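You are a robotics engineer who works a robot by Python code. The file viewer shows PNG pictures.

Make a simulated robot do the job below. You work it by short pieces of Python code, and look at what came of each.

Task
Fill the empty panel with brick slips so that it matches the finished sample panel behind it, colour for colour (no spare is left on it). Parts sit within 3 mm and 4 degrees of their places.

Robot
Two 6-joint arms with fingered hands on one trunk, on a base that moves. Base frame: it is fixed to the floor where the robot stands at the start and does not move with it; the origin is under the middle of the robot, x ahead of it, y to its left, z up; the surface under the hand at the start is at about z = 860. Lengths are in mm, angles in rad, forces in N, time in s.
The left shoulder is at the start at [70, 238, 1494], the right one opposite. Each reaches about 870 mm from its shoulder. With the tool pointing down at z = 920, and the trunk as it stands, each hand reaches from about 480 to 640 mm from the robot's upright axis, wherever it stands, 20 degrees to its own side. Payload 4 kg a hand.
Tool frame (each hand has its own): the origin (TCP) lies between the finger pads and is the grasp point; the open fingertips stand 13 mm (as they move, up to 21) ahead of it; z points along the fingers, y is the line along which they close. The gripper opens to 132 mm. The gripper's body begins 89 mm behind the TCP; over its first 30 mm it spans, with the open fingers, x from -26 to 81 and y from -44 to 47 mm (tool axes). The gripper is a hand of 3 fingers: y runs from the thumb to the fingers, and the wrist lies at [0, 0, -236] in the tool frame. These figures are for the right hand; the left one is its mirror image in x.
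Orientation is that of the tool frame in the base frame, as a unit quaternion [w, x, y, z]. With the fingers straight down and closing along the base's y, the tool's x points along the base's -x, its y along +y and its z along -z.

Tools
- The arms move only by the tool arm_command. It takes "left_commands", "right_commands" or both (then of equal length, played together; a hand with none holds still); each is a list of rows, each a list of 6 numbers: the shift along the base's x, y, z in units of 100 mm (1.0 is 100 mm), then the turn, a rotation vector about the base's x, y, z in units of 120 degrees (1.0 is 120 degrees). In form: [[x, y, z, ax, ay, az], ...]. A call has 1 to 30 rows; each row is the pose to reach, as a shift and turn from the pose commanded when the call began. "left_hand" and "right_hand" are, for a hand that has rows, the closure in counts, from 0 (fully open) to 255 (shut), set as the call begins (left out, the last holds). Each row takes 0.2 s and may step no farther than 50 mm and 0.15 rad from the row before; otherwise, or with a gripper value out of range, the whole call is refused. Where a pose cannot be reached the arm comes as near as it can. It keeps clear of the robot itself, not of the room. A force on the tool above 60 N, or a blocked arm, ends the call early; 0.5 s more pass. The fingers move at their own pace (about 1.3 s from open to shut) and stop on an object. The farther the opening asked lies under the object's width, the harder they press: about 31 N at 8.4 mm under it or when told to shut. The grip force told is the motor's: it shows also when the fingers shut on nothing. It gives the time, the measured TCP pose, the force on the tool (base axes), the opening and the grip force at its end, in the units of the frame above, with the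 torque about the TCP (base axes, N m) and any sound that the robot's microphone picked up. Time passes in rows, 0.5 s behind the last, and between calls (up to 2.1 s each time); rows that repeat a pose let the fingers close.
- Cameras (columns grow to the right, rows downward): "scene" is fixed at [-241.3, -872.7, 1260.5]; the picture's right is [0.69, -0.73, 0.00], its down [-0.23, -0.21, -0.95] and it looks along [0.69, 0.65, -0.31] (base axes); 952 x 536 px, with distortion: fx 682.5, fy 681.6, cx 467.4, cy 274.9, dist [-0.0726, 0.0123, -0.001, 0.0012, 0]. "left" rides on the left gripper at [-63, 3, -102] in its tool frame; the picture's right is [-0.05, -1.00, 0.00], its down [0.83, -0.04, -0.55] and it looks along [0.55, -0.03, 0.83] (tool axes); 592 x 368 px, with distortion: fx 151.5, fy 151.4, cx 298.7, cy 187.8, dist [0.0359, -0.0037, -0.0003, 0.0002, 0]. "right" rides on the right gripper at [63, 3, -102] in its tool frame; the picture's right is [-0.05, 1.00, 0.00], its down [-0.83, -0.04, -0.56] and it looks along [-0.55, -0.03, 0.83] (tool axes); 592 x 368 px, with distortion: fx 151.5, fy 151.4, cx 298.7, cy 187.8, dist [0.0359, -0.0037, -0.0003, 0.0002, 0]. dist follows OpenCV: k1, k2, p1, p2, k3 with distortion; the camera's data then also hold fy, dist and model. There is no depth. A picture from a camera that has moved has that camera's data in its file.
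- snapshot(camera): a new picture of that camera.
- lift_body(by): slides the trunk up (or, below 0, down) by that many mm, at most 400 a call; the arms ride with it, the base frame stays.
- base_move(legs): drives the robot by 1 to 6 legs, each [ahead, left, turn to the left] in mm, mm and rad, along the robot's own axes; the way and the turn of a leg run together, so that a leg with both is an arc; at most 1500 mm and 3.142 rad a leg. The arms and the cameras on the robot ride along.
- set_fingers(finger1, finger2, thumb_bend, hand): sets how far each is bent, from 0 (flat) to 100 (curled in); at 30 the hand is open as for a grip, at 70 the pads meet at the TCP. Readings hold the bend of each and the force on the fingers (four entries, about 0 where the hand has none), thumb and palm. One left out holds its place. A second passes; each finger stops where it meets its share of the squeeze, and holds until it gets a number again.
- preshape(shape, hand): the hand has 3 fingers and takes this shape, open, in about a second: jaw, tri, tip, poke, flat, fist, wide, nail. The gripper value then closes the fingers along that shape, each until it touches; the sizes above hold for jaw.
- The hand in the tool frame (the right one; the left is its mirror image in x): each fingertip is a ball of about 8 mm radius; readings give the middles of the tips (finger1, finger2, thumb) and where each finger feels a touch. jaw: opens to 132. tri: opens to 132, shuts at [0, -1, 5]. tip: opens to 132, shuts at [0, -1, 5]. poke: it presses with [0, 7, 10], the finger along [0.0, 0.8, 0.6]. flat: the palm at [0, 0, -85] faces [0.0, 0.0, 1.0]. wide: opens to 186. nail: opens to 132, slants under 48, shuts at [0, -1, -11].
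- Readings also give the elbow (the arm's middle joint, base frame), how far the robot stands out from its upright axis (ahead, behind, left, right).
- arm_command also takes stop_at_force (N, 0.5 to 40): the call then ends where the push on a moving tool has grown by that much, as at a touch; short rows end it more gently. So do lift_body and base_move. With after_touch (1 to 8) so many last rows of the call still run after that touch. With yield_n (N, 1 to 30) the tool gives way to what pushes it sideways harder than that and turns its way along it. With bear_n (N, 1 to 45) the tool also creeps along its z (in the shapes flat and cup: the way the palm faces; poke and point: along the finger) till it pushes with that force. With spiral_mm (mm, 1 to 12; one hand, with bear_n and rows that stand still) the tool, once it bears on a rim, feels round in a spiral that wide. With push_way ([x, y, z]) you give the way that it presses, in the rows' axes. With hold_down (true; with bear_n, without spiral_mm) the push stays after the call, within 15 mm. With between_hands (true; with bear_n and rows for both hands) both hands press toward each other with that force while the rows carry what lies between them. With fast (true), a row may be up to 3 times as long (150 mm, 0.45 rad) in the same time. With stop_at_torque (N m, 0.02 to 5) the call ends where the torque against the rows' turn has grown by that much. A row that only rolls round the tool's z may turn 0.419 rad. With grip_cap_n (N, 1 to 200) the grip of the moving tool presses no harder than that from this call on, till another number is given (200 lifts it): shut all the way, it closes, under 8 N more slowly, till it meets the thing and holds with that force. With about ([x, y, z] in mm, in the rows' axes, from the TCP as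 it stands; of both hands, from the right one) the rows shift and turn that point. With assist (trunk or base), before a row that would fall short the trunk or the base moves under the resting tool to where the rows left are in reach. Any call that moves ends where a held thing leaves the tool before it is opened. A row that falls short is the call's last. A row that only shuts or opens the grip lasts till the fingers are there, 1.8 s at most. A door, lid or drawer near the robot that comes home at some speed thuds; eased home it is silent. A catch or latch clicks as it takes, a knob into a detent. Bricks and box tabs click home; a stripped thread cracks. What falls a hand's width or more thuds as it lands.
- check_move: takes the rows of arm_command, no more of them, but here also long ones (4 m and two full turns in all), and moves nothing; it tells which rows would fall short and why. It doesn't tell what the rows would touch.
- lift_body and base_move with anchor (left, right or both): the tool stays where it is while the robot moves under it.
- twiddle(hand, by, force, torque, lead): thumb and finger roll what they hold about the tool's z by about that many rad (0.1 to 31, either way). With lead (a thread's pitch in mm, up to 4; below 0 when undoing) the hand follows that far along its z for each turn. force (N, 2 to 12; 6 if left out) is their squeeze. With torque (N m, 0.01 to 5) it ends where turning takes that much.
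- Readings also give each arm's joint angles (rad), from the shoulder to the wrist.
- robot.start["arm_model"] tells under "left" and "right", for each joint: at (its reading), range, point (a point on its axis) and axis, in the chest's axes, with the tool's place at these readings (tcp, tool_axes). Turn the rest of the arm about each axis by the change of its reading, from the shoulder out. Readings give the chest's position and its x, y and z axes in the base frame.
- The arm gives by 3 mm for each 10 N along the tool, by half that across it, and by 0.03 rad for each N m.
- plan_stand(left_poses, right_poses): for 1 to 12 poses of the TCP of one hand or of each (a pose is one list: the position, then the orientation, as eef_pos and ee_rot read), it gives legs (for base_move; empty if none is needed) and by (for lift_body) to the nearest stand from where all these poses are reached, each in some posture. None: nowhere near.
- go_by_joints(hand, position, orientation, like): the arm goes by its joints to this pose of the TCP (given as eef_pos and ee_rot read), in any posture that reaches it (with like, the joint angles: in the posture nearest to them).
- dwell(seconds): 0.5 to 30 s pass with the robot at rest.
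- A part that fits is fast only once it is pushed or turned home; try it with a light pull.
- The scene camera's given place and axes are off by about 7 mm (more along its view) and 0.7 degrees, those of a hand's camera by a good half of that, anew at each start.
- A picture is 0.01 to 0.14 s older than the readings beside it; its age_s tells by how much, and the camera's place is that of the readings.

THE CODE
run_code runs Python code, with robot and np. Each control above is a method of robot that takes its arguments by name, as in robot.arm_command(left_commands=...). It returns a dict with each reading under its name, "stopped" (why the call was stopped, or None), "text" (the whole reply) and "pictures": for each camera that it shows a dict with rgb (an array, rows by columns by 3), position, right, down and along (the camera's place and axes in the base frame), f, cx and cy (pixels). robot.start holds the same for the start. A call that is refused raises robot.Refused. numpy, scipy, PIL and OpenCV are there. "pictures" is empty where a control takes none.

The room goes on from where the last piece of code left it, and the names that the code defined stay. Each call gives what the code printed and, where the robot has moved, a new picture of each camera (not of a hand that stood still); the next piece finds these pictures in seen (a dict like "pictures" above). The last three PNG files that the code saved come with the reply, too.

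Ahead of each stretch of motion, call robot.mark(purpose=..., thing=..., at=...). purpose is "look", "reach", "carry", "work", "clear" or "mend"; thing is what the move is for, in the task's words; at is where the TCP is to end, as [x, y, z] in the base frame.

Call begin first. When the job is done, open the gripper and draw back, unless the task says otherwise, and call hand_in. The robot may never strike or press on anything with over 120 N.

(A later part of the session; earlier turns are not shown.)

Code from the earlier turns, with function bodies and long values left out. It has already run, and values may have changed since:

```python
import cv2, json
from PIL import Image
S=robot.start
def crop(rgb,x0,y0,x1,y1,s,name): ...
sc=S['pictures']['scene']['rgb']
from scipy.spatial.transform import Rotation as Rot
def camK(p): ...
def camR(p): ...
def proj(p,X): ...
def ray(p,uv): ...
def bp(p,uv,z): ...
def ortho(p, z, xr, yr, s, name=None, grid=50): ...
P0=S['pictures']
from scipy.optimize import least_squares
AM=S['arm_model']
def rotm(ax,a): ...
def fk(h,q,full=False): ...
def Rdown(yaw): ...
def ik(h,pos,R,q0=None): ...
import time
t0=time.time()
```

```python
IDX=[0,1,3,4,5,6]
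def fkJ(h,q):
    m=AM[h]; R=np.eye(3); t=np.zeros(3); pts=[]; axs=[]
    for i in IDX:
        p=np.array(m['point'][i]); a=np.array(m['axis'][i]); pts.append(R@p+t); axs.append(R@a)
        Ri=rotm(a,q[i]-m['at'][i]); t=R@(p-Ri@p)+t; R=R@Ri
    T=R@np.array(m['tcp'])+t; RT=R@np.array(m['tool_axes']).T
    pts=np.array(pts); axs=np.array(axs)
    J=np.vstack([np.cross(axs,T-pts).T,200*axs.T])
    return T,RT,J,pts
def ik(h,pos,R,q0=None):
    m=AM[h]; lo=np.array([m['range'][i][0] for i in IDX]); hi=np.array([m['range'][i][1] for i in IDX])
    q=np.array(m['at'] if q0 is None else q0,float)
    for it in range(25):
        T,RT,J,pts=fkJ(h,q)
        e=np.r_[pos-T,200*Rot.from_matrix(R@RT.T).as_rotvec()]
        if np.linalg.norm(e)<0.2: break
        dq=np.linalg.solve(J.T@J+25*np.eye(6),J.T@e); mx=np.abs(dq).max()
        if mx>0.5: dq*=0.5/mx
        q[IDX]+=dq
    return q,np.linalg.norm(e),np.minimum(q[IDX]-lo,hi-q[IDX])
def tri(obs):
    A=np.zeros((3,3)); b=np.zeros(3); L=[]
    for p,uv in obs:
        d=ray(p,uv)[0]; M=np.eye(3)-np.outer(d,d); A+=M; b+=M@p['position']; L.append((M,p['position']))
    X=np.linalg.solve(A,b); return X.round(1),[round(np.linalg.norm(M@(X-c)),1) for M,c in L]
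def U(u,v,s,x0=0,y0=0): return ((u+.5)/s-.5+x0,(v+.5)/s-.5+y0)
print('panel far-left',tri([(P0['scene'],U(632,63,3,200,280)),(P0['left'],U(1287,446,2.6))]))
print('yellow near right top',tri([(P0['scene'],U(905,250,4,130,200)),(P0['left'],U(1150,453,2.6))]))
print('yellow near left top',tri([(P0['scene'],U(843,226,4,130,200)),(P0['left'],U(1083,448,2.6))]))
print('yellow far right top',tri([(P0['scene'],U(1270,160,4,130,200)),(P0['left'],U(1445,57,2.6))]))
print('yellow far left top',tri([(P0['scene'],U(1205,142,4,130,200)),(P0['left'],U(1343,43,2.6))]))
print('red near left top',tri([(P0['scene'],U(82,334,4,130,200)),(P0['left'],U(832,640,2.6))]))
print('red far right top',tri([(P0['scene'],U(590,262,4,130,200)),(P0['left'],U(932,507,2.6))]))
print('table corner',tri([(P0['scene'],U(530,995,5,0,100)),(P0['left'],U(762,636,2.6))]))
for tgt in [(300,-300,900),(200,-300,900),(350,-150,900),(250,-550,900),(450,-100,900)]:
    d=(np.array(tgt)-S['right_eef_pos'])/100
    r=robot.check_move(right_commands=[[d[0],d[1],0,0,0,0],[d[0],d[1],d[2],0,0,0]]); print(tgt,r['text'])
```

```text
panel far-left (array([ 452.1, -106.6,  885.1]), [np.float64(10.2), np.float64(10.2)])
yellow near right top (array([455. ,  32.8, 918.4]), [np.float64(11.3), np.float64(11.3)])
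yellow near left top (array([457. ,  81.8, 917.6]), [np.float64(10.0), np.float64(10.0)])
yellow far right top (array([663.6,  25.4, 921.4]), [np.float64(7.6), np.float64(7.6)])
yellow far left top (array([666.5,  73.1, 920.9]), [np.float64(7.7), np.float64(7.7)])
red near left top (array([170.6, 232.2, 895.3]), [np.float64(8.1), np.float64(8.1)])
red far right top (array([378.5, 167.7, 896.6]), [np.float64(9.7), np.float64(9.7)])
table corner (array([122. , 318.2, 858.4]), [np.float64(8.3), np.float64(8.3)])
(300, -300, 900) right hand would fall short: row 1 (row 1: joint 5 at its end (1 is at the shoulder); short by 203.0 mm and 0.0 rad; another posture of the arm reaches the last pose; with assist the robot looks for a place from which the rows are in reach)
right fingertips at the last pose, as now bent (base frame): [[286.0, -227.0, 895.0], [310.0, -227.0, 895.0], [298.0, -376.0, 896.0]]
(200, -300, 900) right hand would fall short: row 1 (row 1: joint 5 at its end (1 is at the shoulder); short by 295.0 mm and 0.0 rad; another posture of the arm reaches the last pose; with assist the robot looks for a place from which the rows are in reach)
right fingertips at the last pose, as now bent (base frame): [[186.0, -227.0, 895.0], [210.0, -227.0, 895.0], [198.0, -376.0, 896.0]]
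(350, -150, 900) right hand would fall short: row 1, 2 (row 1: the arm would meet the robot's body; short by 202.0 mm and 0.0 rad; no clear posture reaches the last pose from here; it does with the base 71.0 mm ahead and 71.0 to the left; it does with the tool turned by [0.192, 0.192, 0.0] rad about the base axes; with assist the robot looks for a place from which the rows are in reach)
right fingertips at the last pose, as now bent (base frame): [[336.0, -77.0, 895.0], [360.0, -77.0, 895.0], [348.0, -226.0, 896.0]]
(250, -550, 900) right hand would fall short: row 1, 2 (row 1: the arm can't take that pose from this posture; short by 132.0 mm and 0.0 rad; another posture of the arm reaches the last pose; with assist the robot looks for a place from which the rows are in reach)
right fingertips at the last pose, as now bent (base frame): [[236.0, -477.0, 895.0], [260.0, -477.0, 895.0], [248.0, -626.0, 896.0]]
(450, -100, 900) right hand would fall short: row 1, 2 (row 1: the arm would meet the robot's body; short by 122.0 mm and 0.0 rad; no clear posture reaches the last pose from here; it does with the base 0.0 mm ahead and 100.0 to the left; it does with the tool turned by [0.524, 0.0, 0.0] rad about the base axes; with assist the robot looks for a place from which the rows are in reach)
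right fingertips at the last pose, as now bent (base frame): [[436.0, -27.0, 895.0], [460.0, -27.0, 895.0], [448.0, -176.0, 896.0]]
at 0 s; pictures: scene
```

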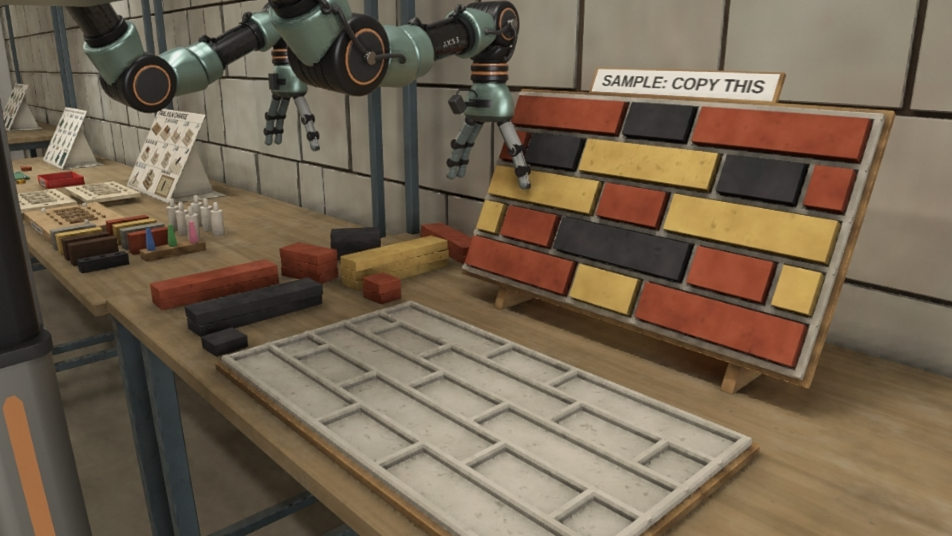

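```python
CH=np.array([5.9,1.7,1494.])
h='right'
for z in [900,960,1020]:
    print('z',z,' cols y from 0 to -850')
    for x in range(650,149,-50):
        s=''
        for y in range(0,-851,-50):
            q,e,mg=ik(h,np.array([x,y,z])-CH,Rdown(0))
            s+= ('.' if e>1 else ('#' if mg.min()>0 else 'abdefg'[int(np.argmin(mg))]))
        print(x,s)
for tgt in [(550,-100,900),(550,-50,900),(500,-150,900),(450,-150,900),(450,-200,900),(350,-200,900),(350,-250,900),(300,-300,900),(250,-300,900),(200,-400,900),(250,-550,900),(300,-650,900),(600,-250,900)]:
    d=(np.array(tgt)-S['right_eef_pos'])/100
    r=robot.check_move(right_commands=[[-0.5,-0.5,d[2],0,0,0],[d[0],d[1],d[2],0,0,0]]); 
    q,e,mg=ik(h,np.array(tgt)-CH,Rdown(0))
    print(tgt,q.round(2),r['text'].split('\n')[0][:150])
```

```text
z 900  cols y from 0 to -850
650 ..................
600 ....##............
550 .#########........
500 b##########.......
450 bb###########.....
400 bb############....
350 bbb###########....
300 bbb############...
250 bbb############...
200 bbbb########aeea..
150 bbbb#######a#eee..
z 960  cols y from 0 to -850
650 ..................
600 .########.........
550 b##########.......
500 bb###########.....
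450 bb############....
400 bbb###########....
350 bbb############...
300 bbbb############..
250 bbbb############..
200 .bbb#####.....a#..
150 ..bb####a......#..
z 1020  cols y from 0 to -850
650 ...#####..........
600 b##########.......
550 bb##########......
500 bb###########.....
450 bbb###########....
400 bbb############...
350 bbbb############..
300 .bbb######....##..
250 ..bb####.......aa.
200 ...b####........#.
150 ...bbd#.........#.
(550, -100, 900) [ 0.54 -0.24  0.    0.75 -0.21 -1.32 -1.39] every row is in reach
(550, -50, 900) [ 0.62 -0.32  0.    0.58 -0.27 -1.24 -1.29] right hand would fall short: row 2 (row 2: the arm would meet the robot's body; short by 51.0 mm and 0.0 rad; no clear posture reaches the last pose f
(500, -150, 900) [ 0.29 -0.18  0.    1.16 -0.18 -1.46 -1.5 ] right hand would fall short: row 2 (row 2: the arm would meet the robot's body; short by 7.0 mm and 0.0 rad; no clear posture reaches the last pose fr
(450, -150, 900) [ 0.11 -0.21  0.    1.38 -0.21 -1.5  -1.53] right hand would fall short: row 2 (row 2: the arm would meet the robot's body; short by 27.0 mm and 0.0 rad; no clear posture reaches the last pose f
(450, -200, 900) [ 0.11 -0.09  0.    1.41 -0.09 -1.53 -1.56] every row is in reach
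(350, -200, 900) [-0.21 -0.12  0.    1.74 -0.12 -1.54 -1.59] every row is in reach
(350, -250, 900) [-0.21  0.05  0.    1.75  0.04 -1.54 -1.56] every row is in reach
(300, -300, 900) [-0.37  0.25  0.    1.85  0.23 -1.48 -1.5 ] every row is in reach
(250, -300, 900) [-0.52  0.28  0.    1.95  0.24 -1.42 -1.47] every row is in reach
(200, -400, 900) [-0.74  0.74  0.    1.92  0.59 -1.11 -1.31] every row is in reach
(250, -550, 900) [-0.56  0.98  0.    1.49  1.03 -0.97 -1.65] every row is in reach
(300, -650, 900) [-0.12  0.9   0.    0.95  1.06 -1.1  -2.11] every row is in reach
(600, -250, 900) [ 0.86  0.02  0.    0.22  0.01 -1.09 -1.59] every row is in reach
at 0 s; pictures: scene
```

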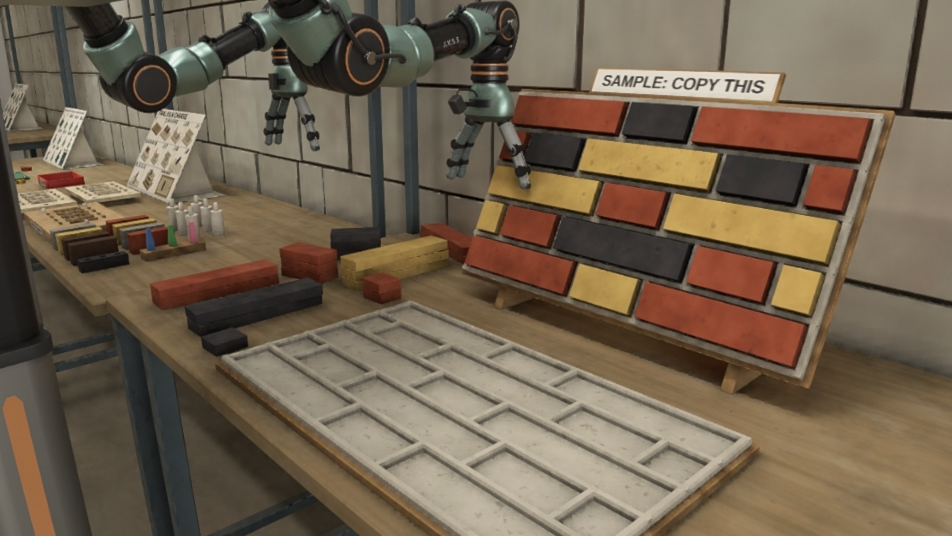

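```python
crop(sc,560,400,780,536,7,'a.png')
crop(sc,680,230,880,400,7,'b.png')
crop(sc,205,290,445,410,6,'c.png')
```

```text
at 0 s; pictures: a.png, b.png, c.png
```

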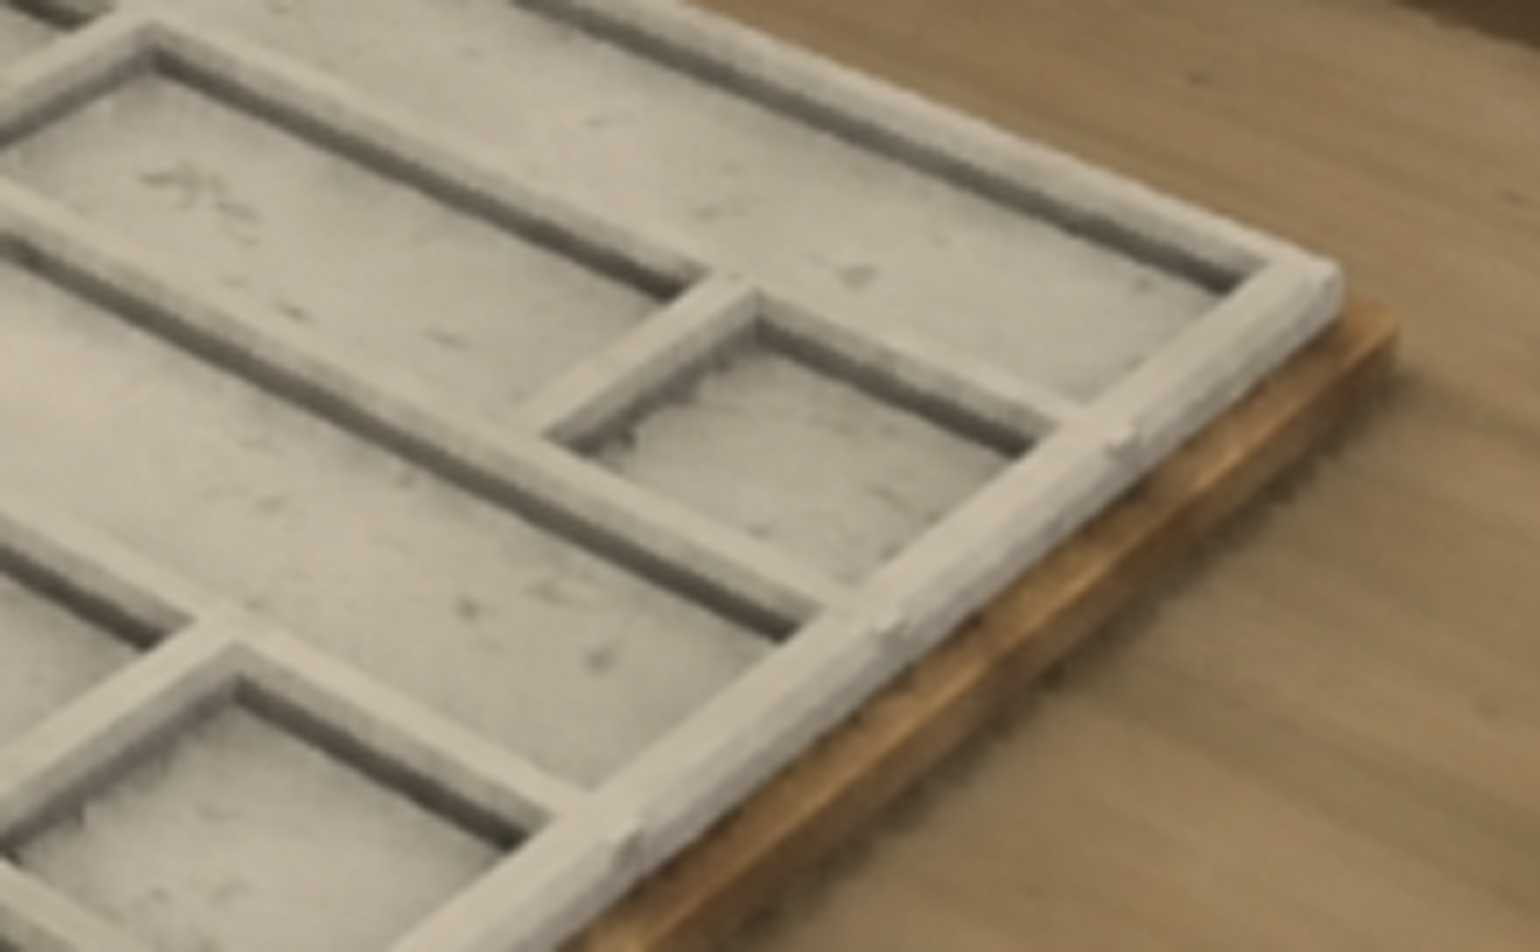

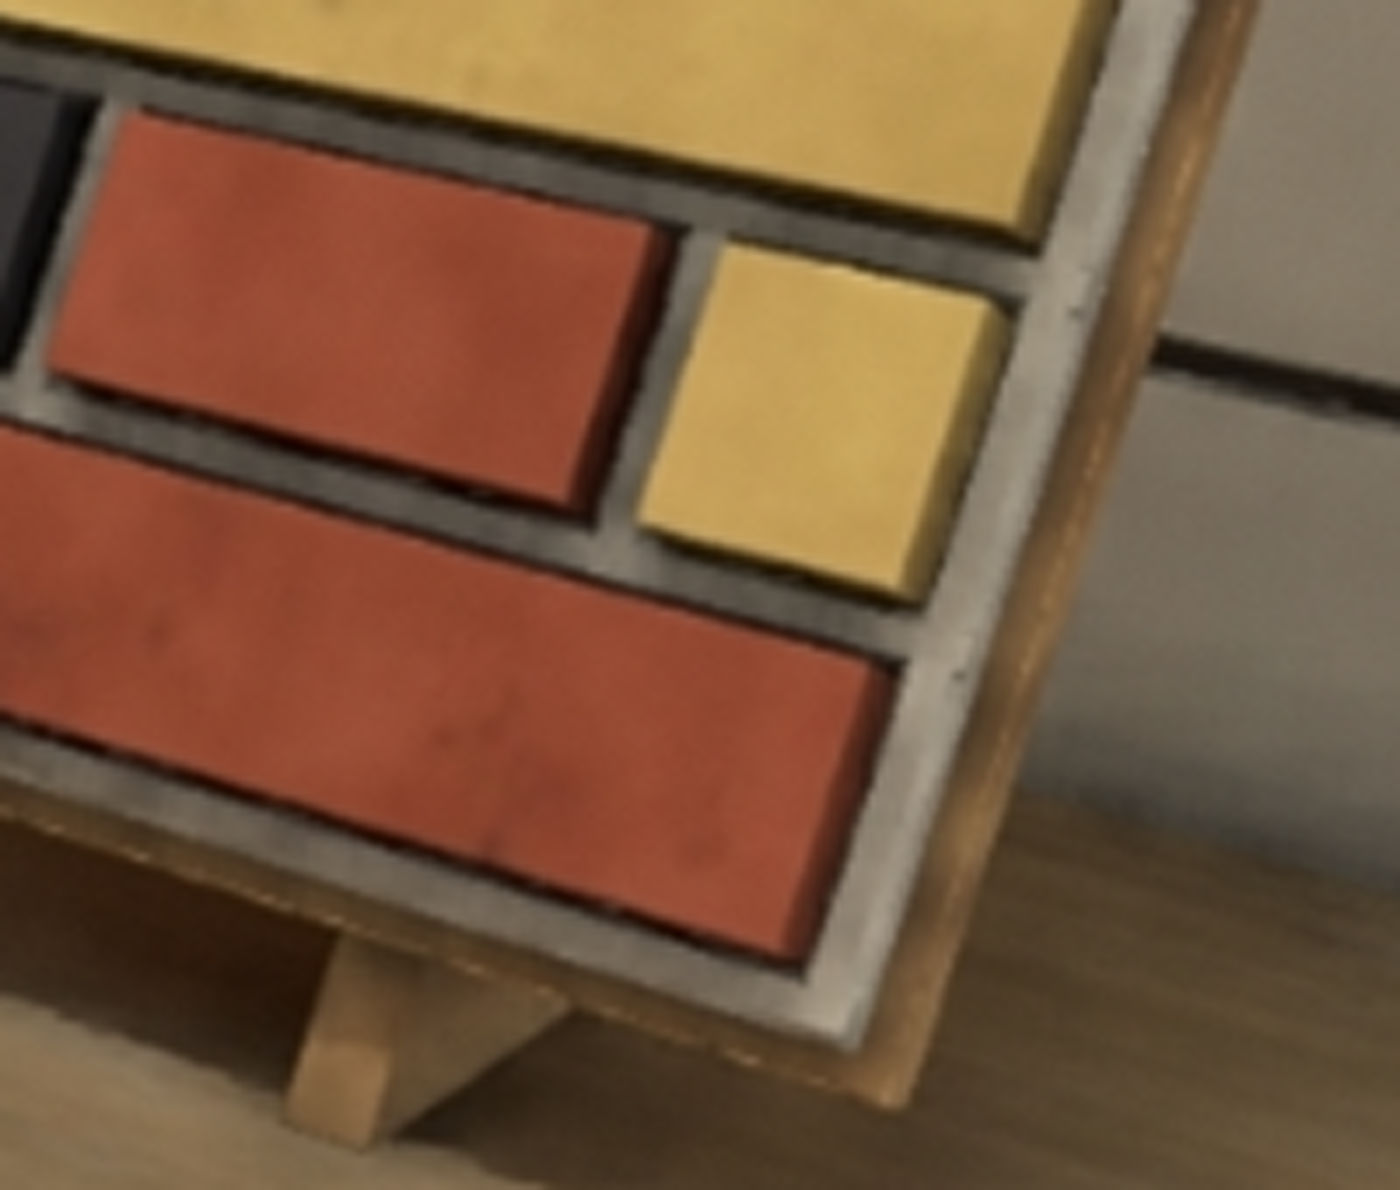

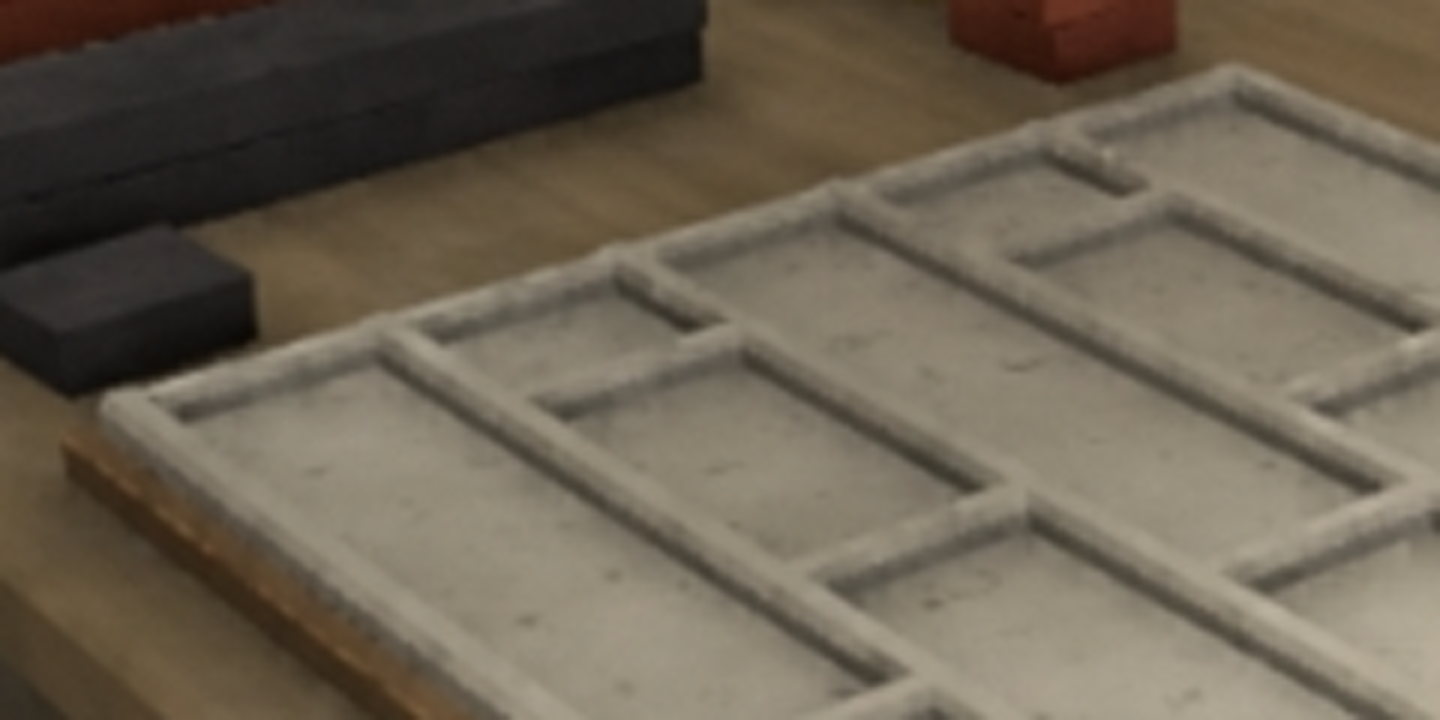

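```python
from scipy.ndimage import map_coordinates, gaussian_filter1d
def samp(img,uv):
    sh=uv.shape[:-1]; m=uv.reshape(1,-1,2).astype(np.float32)
    if m.shape[1]>30000:
        return np.concatenate([samp(img,m[0,i:i+30000]) for i in range(0,m.shape[1],30000)]).reshape(sh+(3,))
    return cv2.remap(img,m[...,0],m[...,1],cv2.INTER_CUBIC,borderMode=cv2.BORDER_REPLICATE).reshape(sh+(3,))
def edge_meas(p,A,B,w=3.0,seg=6.0,pol=0,mask=None,thr=2.0,marg=0.08,inside=None,near=True):
    """A,B 3D ends. returns list of (t,uv,n,strength). pol: sign of brightness change toward the 'inside' point"""
    if 'fl' not in p: p['fl']=p['rgb'].astype(np.float32)
    img=p['fl']; H,W=img.shape[:2]; A=np.asarray(A,float); B=np.asarray(B,float)
    tt=np.linspace(marg,1-marg,200); uv=proj(p,A+(B-A)*tt[:,None])
    ok=(uv[:,0]>w+2)&(uv[:,0]<W-w-3)&(uv[:,1]>w+3)&(uv[:,1]<H-w-3)
    if ok.sum()<3: return []
    tt=tt[ok]; uv=uv[ok]; s=np.r_[0,np.cumsum(np.linalg.norm(np.diff(uv,axis=0),axis=1))]
    n=max(1,int(s[-1]/seg)); out=[]; offs=np.arange(-w-1,w+1.01,0.25)
    for i in range(n):
        ts=np.interp(np.linspace(i,i+1,7)*s[-1]/n,s,tt); pts=proj(p,A+(B-A)*ts[:,None])
        d=pts[-1]-pts[0]
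        if np.linalg.norm(d)<1e-3: continue
        d/=np.linalg.norm(d); nn=np.array([-d[1],d[0]])
        if inside is not None:
            X=A+(B-A)*ts[3]; e=(B-A)/np.linalg.norm(B-A); v=inside-X; v=v-e*(v@e); v/=np.linalg.norm(v)
            if (proj(p,X+v)-pts[3])@nn<0: nn=-nn
        if mask is not None and mask[np.round(pts[:,1]).astype(int),np.round(pts[:,0]).astype(int)].any(): continue
        pr=samp(img,pts[:,None,:]+offs[None,:,None]*nn).mean(0)
        g=gaussian_filter1d(pr,2.0,axis=0,order=1,mode='nearest')*4
        if np.ndim(pol)==1: m=np.clip(g@np.asarray(pol,float),0,None)
        elif pol==0: m=np.linalg.norm(g,axis=1)/1.73
        else: m=np.clip(pol*g.mean(1),0,None)
        pk=[k for k in range(4,len(m)-4) if m[k]>=m[k-1] and m[k]>m[k+1] and m[k]>thr]
        if not pk: continue
        k=max(pk,key=lambda k:m[k]*(np.exp(-offs[k]**2/(2*(w*0.8)**2)) if near else 1))
        o=offs[k]+0.25*0.5*(m[k-1]-m[k+1])/(m[k-1]-2*m[k]+m[k+1])
        out.append((ts[3],pts[3]+o*nn,nn,m[k]))
    return out
def overlay(p,segs,box,s,name=None,pts=None,col=(0,255,0),gain=1.0):
    x0,y0,x1,y1=[int(v) for v in box]; x0=max(x0,0); y0=max(y0,0)
    im=cv2.resize(p['rgb'][y0:y1,x0:x1],None,fx=s,fy=s,interpolation=cv2.INTER_CUBIC)
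    if gain!=1: im=(255*(im/255.)**(1/gain)).astype(np.uint8)
    for A,B in segs:
        uv=proj(p,np.linspace(A,B,12))
        if (uv<-5000).any(): continue
        uv=((uv-[x0,y0]+.5)*s-.5)
        cv2.polylines(im,[np.round(uv*16).astype(np.int32)],False,col,1,cv2.LINE_AA,4)
    if pts is not None:
        for q in pts:
            q=(np.asarray(q)-[x0,y0]+.5)*s-.5; cv2.circle(im,(int(round(q[0])),int(round(q[1]))),2,(0,255,255),-1)
    if name: Image.fromarray(im).save(name)
    return im
ROWS=[['L','H','L'],['Q','H','L','H','Q'],['L','H','L'],['Q','H','L','H','Q'],['L','H','L']]
COLS=['ryr','yrkry','yry','rkykr','rkr']
def layout(L,W,J,Jv=None):
    Jv=J if Jv is None else Jv
    ln={'L':L,'H':(L+J)/2-J,'Q':(L+J)/4-J}; tot=2.5*(L+J)-J; out={}
    for r,row in enumerate(ROWS):
        u=-tot/2
        for i,k in enumerate(row):
            out[(r,i)]=(u+ln[k]/2,(r-2)*(W+Jv),ln[k],k,COLS[r][i]); u+=ln[k]+J
    return out
# sample: plane coordinates u (right), v (up)
lay=layout(215,50,10)
img_pts=np.array([U(1060,922,3,440,60),U(1290,176,3,440,60),U(243,106,3,440,60),U(76,612,3,440,60)])
obj=np.array([[276.25,-145,0],[276.25,145,0],[-276.25,145,0],[-276.25,-145,0]])
ps=P0['scene']
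ok,rv,tv=cv2.solvePnP(obj,img_pts,camK(ps),np.array(ps['dist']),flags=cv2.SOLVEPNP_IPPE)
Rs=camR(ps).T@cv2.Rodrigues(rv)[0]; ts_=camR(ps).T@tv.ravel()+ps['position']
def samp_edges(x):
    R=Rot.from_rotvec(x[:3]).as_matrix()@Rs; t=ts_+x[3:6]; lay=layout(215,x[6],x[7],x[8]); E=[]
    for k,(u,v,l,_,c) in lay.items():
        if k in [(3,0),(2,0),(3,1)]: continue
        C=[R@np.array([u+a*l/2,v+b*x[6]/2,0])+t for a,b in [(-1,-1),(1,-1),(1,1),(-1,1)]]
        for i in range(4): E.append((C[i],C[(i+1)%4],np.mean(C,0),c))
    return E
x=np.r_[np.zeros(6),50,10,10]
for w in [4,2.5,1.5]:
    E=samp_edges(x); M=[]
    for j,(A,B,C,c) in enumerate(E):
        if c=='k': continue
        for m in edge_meas(ps,A,B,w,pol=[1,0,0],inside=C): M.append((j,)+m)
    def res(x):
        E=samp_edges(x); X=np.array([E[j][0]+(E[j][1]-E[j][0])*t for j,t,*_ in M])
        return ((proj(ps,X)-np.array([m[2] for m in M]))*np.array([m[3] for m in M])).sum(1)
    r=least_squares(res,x,loss='soft_l1',f_scale=0.3); x=r.x; print(x.round(2),np.std(r.fun),len(M))
Rsam=Rot.from_rotvec(x[:3]).as_matrix()@Rs; tsam=ts_+x[3:6]; print(tsam,Rsam.round(3))
overlay(ps,[(e[0],e[1]) for e in samp_edges(x)],(440,60,910,410),3,'a.png');
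```

```text
[ 1.000e-02  1.000e-02  4.000e-02  1.415e+01  7.840e+00 -2.400e+00
  4.919e+01  8.880e+00  1.234e+01] 0.8473784019851011 448
[ 1.000e-02  1.000e-02  4.000e-02  1.232e+01  6.840e+00 -1.950e+00
  4.909e+01  8.140e+00  1.231e+01] 0.6089650491629851 444
[ 1.000e-02  1.000e-02  4.000e-02  1.266e+01  7.000e+00 -1.960e+00
  4.918e+01  8.110e+00  1.228e+01] 0.48668795751350885 430
[ 588.92940117 -397.63447319 1061.63769059] [[-0.082  0.416 -0.906]
 [-0.997 -0.029  0.077]
 [ 0.006  0.909  0.417]]
at 0 s; pictures: a.png
```

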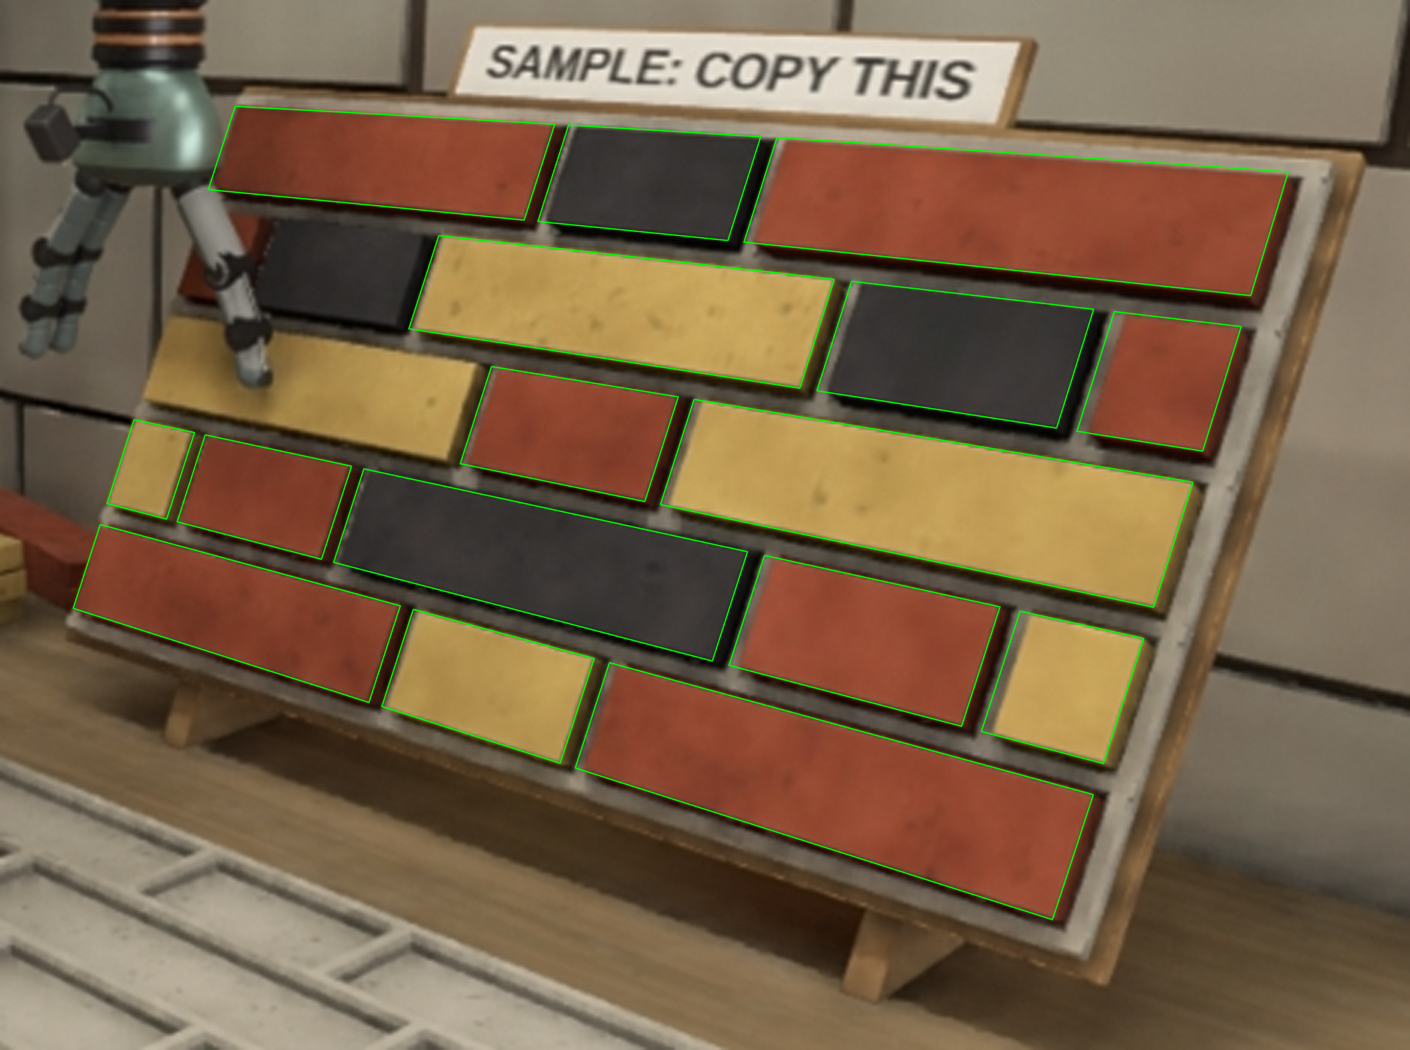

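```python
for w in [5,4,2.5,1.5]:
    E=samp_edges(x); M=[]
    for j,(A,B,C,c) in enumerate(E):
        if c=='k': continue
        for m in edge_meas(ps,A,B,w,pol=[1,0,-1],inside=C,near=False): M.append((j,)+m)
    r=least_squares(res,x,loss='soft_l1',f_scale=0.3); x=r.x; print(x.round(2),np.std(r.fun),len(M))
Rsam=Rot.from_rotvec(x[:3]).as_matrix()@Rs; tsam=ts_+x[3:6]; print(tsam,Rsam.round(3))
overlay(ps,[(e[0],e[1]) for e in samp_edges(x)],(440,60,910,410),3,'a.png');
```

```text
[ 1.000e-02  1.000e-02  5.000e-02  2.979e+01  1.503e+01 -6.030e+00
  5.057e+01  1.231e+01  1.222e+01] 0.1355379395527536 444
[ 1.000e-02  1.000e-02  5.000e-02  2.979e+01  1.504e+01 -6.030e+00
  5.058e+01  1.233e+01  1.221e+01] 0.13744113702926583 442
[ 1.000e-02  1.000e-02  5.000e-02  2.981e+01  1.505e+01 -6.040e+00
  5.058e+01  1.233e+01  1.221e+01] 0.1377528291332072 442
[ 1.000e-02  1.000e-02  5.000e-02  2.979e+01  1.504e+01 -6.030e+00
  5.058e+01  1.233e+01  1.221e+01] 0.13730832587857605 442
[ 606.06053842 -389.60087858 1057.56519375] [[-0.071  0.422 -0.904]
 [-0.997 -0.028  0.066]
 [ 0.002  0.906  0.423]]
at 0 s; pictures: a.png
```

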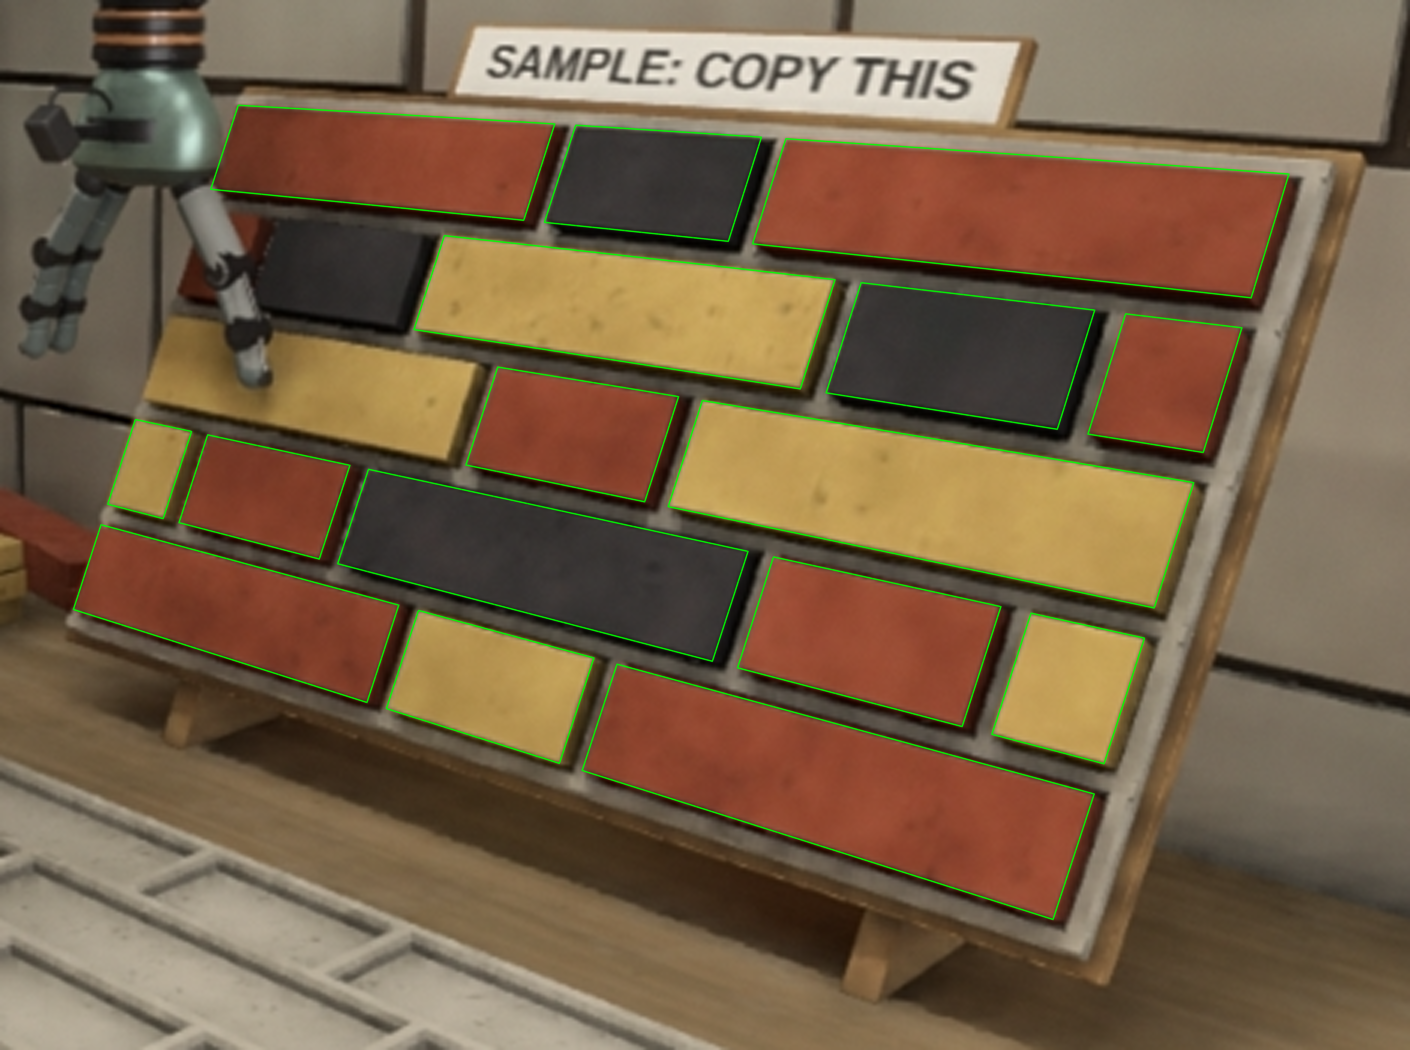

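```python
from scipy.spatial.transform import Slerp
ST=dict(S)
def q2R(q): return Rot.from_quat([q[1],q[2],q[3],q[0]]).as_matrix()
def pose(h,st=None):
    st=ST if st is None else st
    return np.array(st[h+'_eef_pos'],float),q2R(st[h+'_ee_rot'])
def yaw_of(R): return np.arctan2(-R[0,1],R[1,1])
VIEWS=[]
def keep(r,tag=''):
    for k,v in r.items():
        if k not in('pictures',): ST[k]=v
    for c,p in r.get('pictures',{}).items():
        p=dict(p); p['cam']=c; p['tag']=tag; p['id']=len(VIEWS)
        p['st']={k:v for k,v in ST.items() if k not in('pictures','arm_model','text')}
        VIEWS.append(p)
    return r
keep(S,'start')
def path_rows(h,wps,vmax=45.,wmax=0.14,blend=35.,acc=22.,vend=None):
    """wps: list of (pos, yaw or R). Rounded corners, eased ends."""
    p0,R0=pose(h); Pn=[p0]; Rn=[R0]
    for p,R in wps:
        Pn.append(np.array(p,float)); Rn.append(Rn[-1] if R is None else (Rdown(R) if np.ndim(R)==0 else R))
    X=[np.r_[p0,0,0,0]]; k=vmax/wmax; rv=np.zeros(3)
    for i in range(1,len(Pn)):
        v=Rot.from_matrix(Rn[i]@R0.T).as_rotvec(); n=np.linalg.norm(v)
        if n>1e-6:
            alt=v*(n-2*np.pi)/n
            if np.linalg.norm(alt-rv)<np.linalg.norm(v-rv): v=alt
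        rv=v; X.append(np.r_[Pn[i],v*k])
    X=np.array(X); nrm=lambda d: np.maximum(np.linalg.norm(d[...,:3],axis=-1),np.linalg.norm(d[...,3:],axis=-1))
    D=[X[0]]
    for i in range(1,len(X)-1):
        a,b=X[i]-X[i-1],X[i+1]-X[i]; la,lb=max(nrm(a),1e-6),max(nrm(b),1e-6)
        A=X[i]-a*min(blend/la,0.5); B=X[i]+b*min(blend/lb,0.5)
        for t in np.linspace(0,1,12): D.append((1-t)**2*A+2*t*(1-t)*X[i]+t*t*B)
    D.append(X[-1]); D=np.array(D); s=np.r_[0,np.cumsum(nrm(np.diff(D,axis=0))+1e-9)]; Lp=s[-1]
    ve=acc if vend is None else vend
    for n in range(1,60):
        i=np.arange(n); v=np.minimum(np.minimum(acc*(i+1),ve+acc*0.7*(n-1-i)),vmax)
        if v.sum()>=Lp: break
    ss=np.cumsum(v)/v.sum()*Lp
    Y=np.stack([np.interp(ss,s,D[:,j]) for j in range(6)],1)
    return np.c_[(Y[:,:3]-p0)/100,Y[:,3:]/k/np.radians(120)]
def brief(h):
    p,R=pose(h); tilt=Rot.from_matrix(R@Rdown(yaw_of(R)).T).as_rotvec()
    print(f"{h} t={ST['t']} pos {p.round(1)} yaw {np.degrees(yaw_of(R)):.2f} tilt {np.degrees(tilt[:2]).round(2)} F {ST[h+'_force']} T {ST[h+'_torque']} gap {ST[h+'_finger_gap']} grip {ST[h+'_grasp_force']} base {ST['robot x, y, heading']} stopped {ST['stopped']}")
def chk(h,rows):
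    return robot.check_move(**{h+'_commands':np.asarray(rows).tolist()})['text'].split('\n')[0]
def go(h,wps,grip=None,tag='',check=True,hold=0,kw={},**pk):
    rows=path_rows(h,wps,**pk)
    if hold: rows=np.vstack([rows]+[rows[-1:]]*hold)
    if check:
        t=chk(h,rows)
        if 'every row is in reach' not in t: raise Exception(t)
    a={h+'_commands':rows.tolist()}; a.update(kw)
    if grip is not None: a[h+'_hand']=int(grip)
    r=keep(robot.arm_command(**a),tag); brief(h); return r
wps=[((500,-215,1060),0),((400,-450,1040),np.radians(-55)),((370,-600,1040),np.radians(-90))]
robot.mark(purpose='look',thing='the small yellow brick slips',at=[370,-600,1040])
r=go('right',wps,tag='look right',blend=80)
print(r['text'])
```

```text
right t=4.0 pos [ 369.5 -602.  1037.3] yaw -89.84 tilt [0.24 0.08] F [0.6, 0.0, 0.3] T [0.01, 0.01, 0.0] gap 132.1 grip 0.0 base [-1.4, -2.0, 0.0] stopped None
t: 4.0
left_eef_pos: [535.2, 313.7, 1091.0]
left_ee_rot: [-0.001, -0.001, 1.0, 0.001]
left_force: [-0.5, 0.2, -0.1]
left_torque: [0.03, -0.01, 0.0]
left_finger_gap: 131.6
left_grasp_force: 0.0
left_shape: jaw
left_bend: [30.0, 30.0, 30.0]
left_finger forces: [0.1, 0.0, 0.0, 0.0, 0.0, 0.0]
left_fingertips: [[-11.8, 74.2, 5.4], [12.0, 73.8, 3.7], [-0.4, -74.6, 3.9]]
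left_joint angles: [0.452, 0.216, 0.0, 1.543, 0.215, -1.997, 1.564]
left_elbow: [235.7, 306.7, 1226.5]
right_eef_pos: [369.5, -602.0, 1037.3]
right_ee_rot: [-0.002, 0.706, 0.708, 0.001]
right_force: [0.6, 0.0, 0.3]
right_torque: [0.01, 0.01, 0.0]
right_finger_gap: 132.1
right_grasp_force: 0.0
right_shape: jaw
right_bend: [30.0, 30.0, 30.0]
right_finger forces: [0.1, 0.0, 0.0, 0.0, 0.0, 0.0]
right_fingertips: [[11.9, 74.5, 5.6], [-11.7, 74.4, 4.6], [-0.2, -75.1, 3.4]]
right_joint angles: [-0.234, 1.194, 0.0, 1.442, 1.227, -1.292, -0.129]
right_elbow: [72.1, -535.5, 1375.9]
right joints allow a turn about the tool's z of: [3.142, -2.793]
trunk travel left (down, up): [-940.0, 0.0]
robot x, y, heading: [-1.4, -2.0, 0.0]
stands out: [623.0, 235.0, 397.0, 644.0]
chest position: [3.9, -1.5, 1494.3]
chest axes: [[1.0, 0.0, -0.0022], [0.0, 1.0, 0.0011], [0.0021, -0.0011, 1.0]]
at 4 s; pictures: scene, right
```

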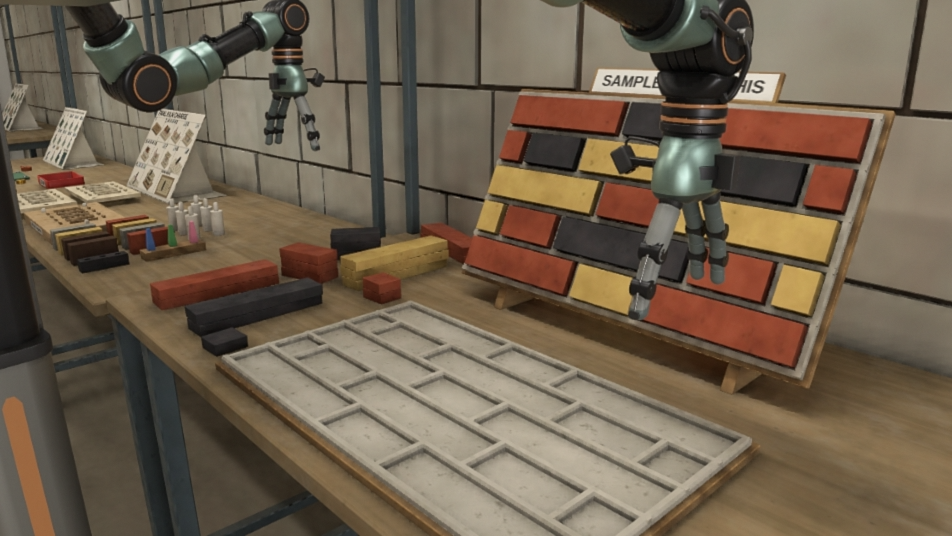

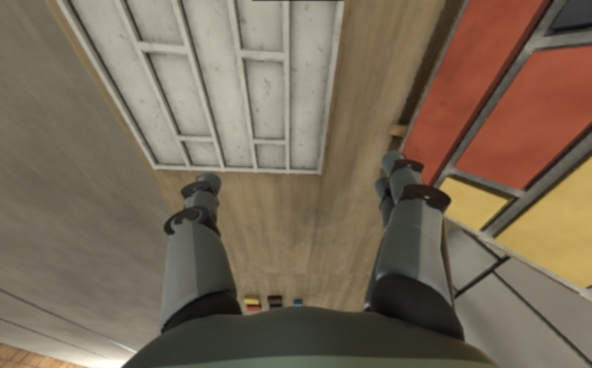

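```python
pr=VIEWS[-1] if VIEWS[-1]['cam']=='right' else VIEWS[-2]
print([(v['id'],v['cam'],v['tag']) for v in VIEWS])
crop(pr['rgb'],210,240,390,330,8,'a.png')
print(bp(pr,[(252,305),(275,305),(298,305),(290,273)],860))
ps2=[v for v in VIEWS if v['cam']=='scene'][-1]
im=cv2.resize(ps2['rgb'][210:320,270:490],None,fx=7,fy=7,interpolation=cv2.INTER_CUBIC)
Image.fromarray((255*(im/255.)**0.65).astype(np.uint8)).save('b.png')
```

```text
[(0, 'scene', 'start'), (1, 'right', 'start'), (2, 'left', 'start')]
[[1406.42001041 -415.27634095  860.        ]
 [1414.36654339 -305.62713002  860.        ]
 [1420.62121841 -195.11573815  860.        ]
 [1132.85411937 -210.09067925  860.        ]]
at 4 s; pictures: a.png, b.png
```

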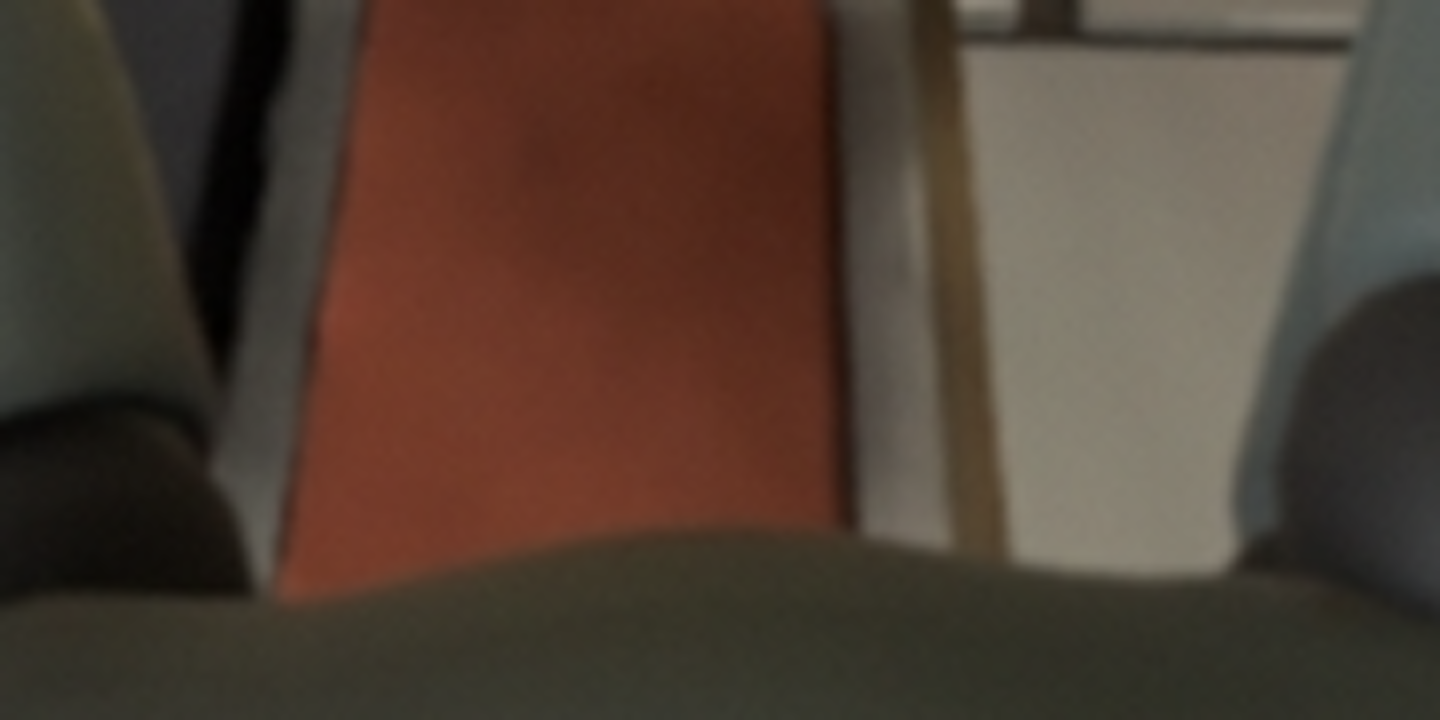

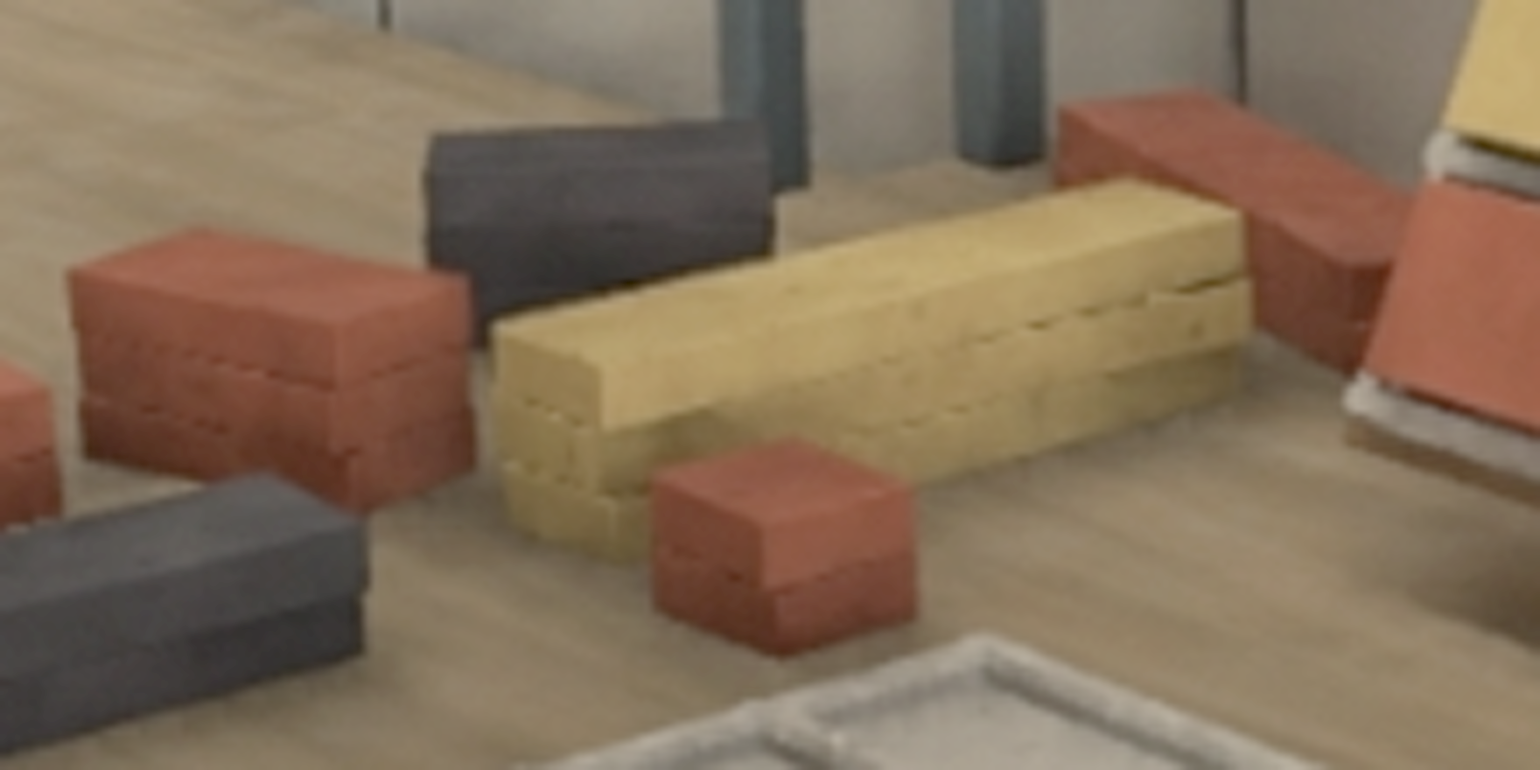

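```python
def snap(c,tag=''):
    r=robot.snapshot(camera=c); 
    keep({k:v for k,v in r.items() if k!='stopped'},tag); return VIEWS[-1]
r=robot.snapshot(camera='right'); print(r.keys(), r['text'][:300])
pr=snap('right','look right'); ps2=snap('scene','look right')
crop(pr['rgb'],210,240,390,330,8,'a.png')
print(bp(pr,[(252,305),(275,305),(298,305),(290,273)],860))
ortho(pr,860,(0,800),(-2000,-400),0.9,'b.png',grid=100);
```

```text
dict_keys(['stopped', 'text', 'taken', 'pictures']) taken
[[  126.70995079 -1330.26384556   860.        ]
 [  226.84796291 -1336.72595932   860.        ]
 [  327.63287542 -1341.62910561   860.        ]
 [  313.36794934 -1079.25771871   860.        ]]
at 4 s; pictures: a.png, b.png
```

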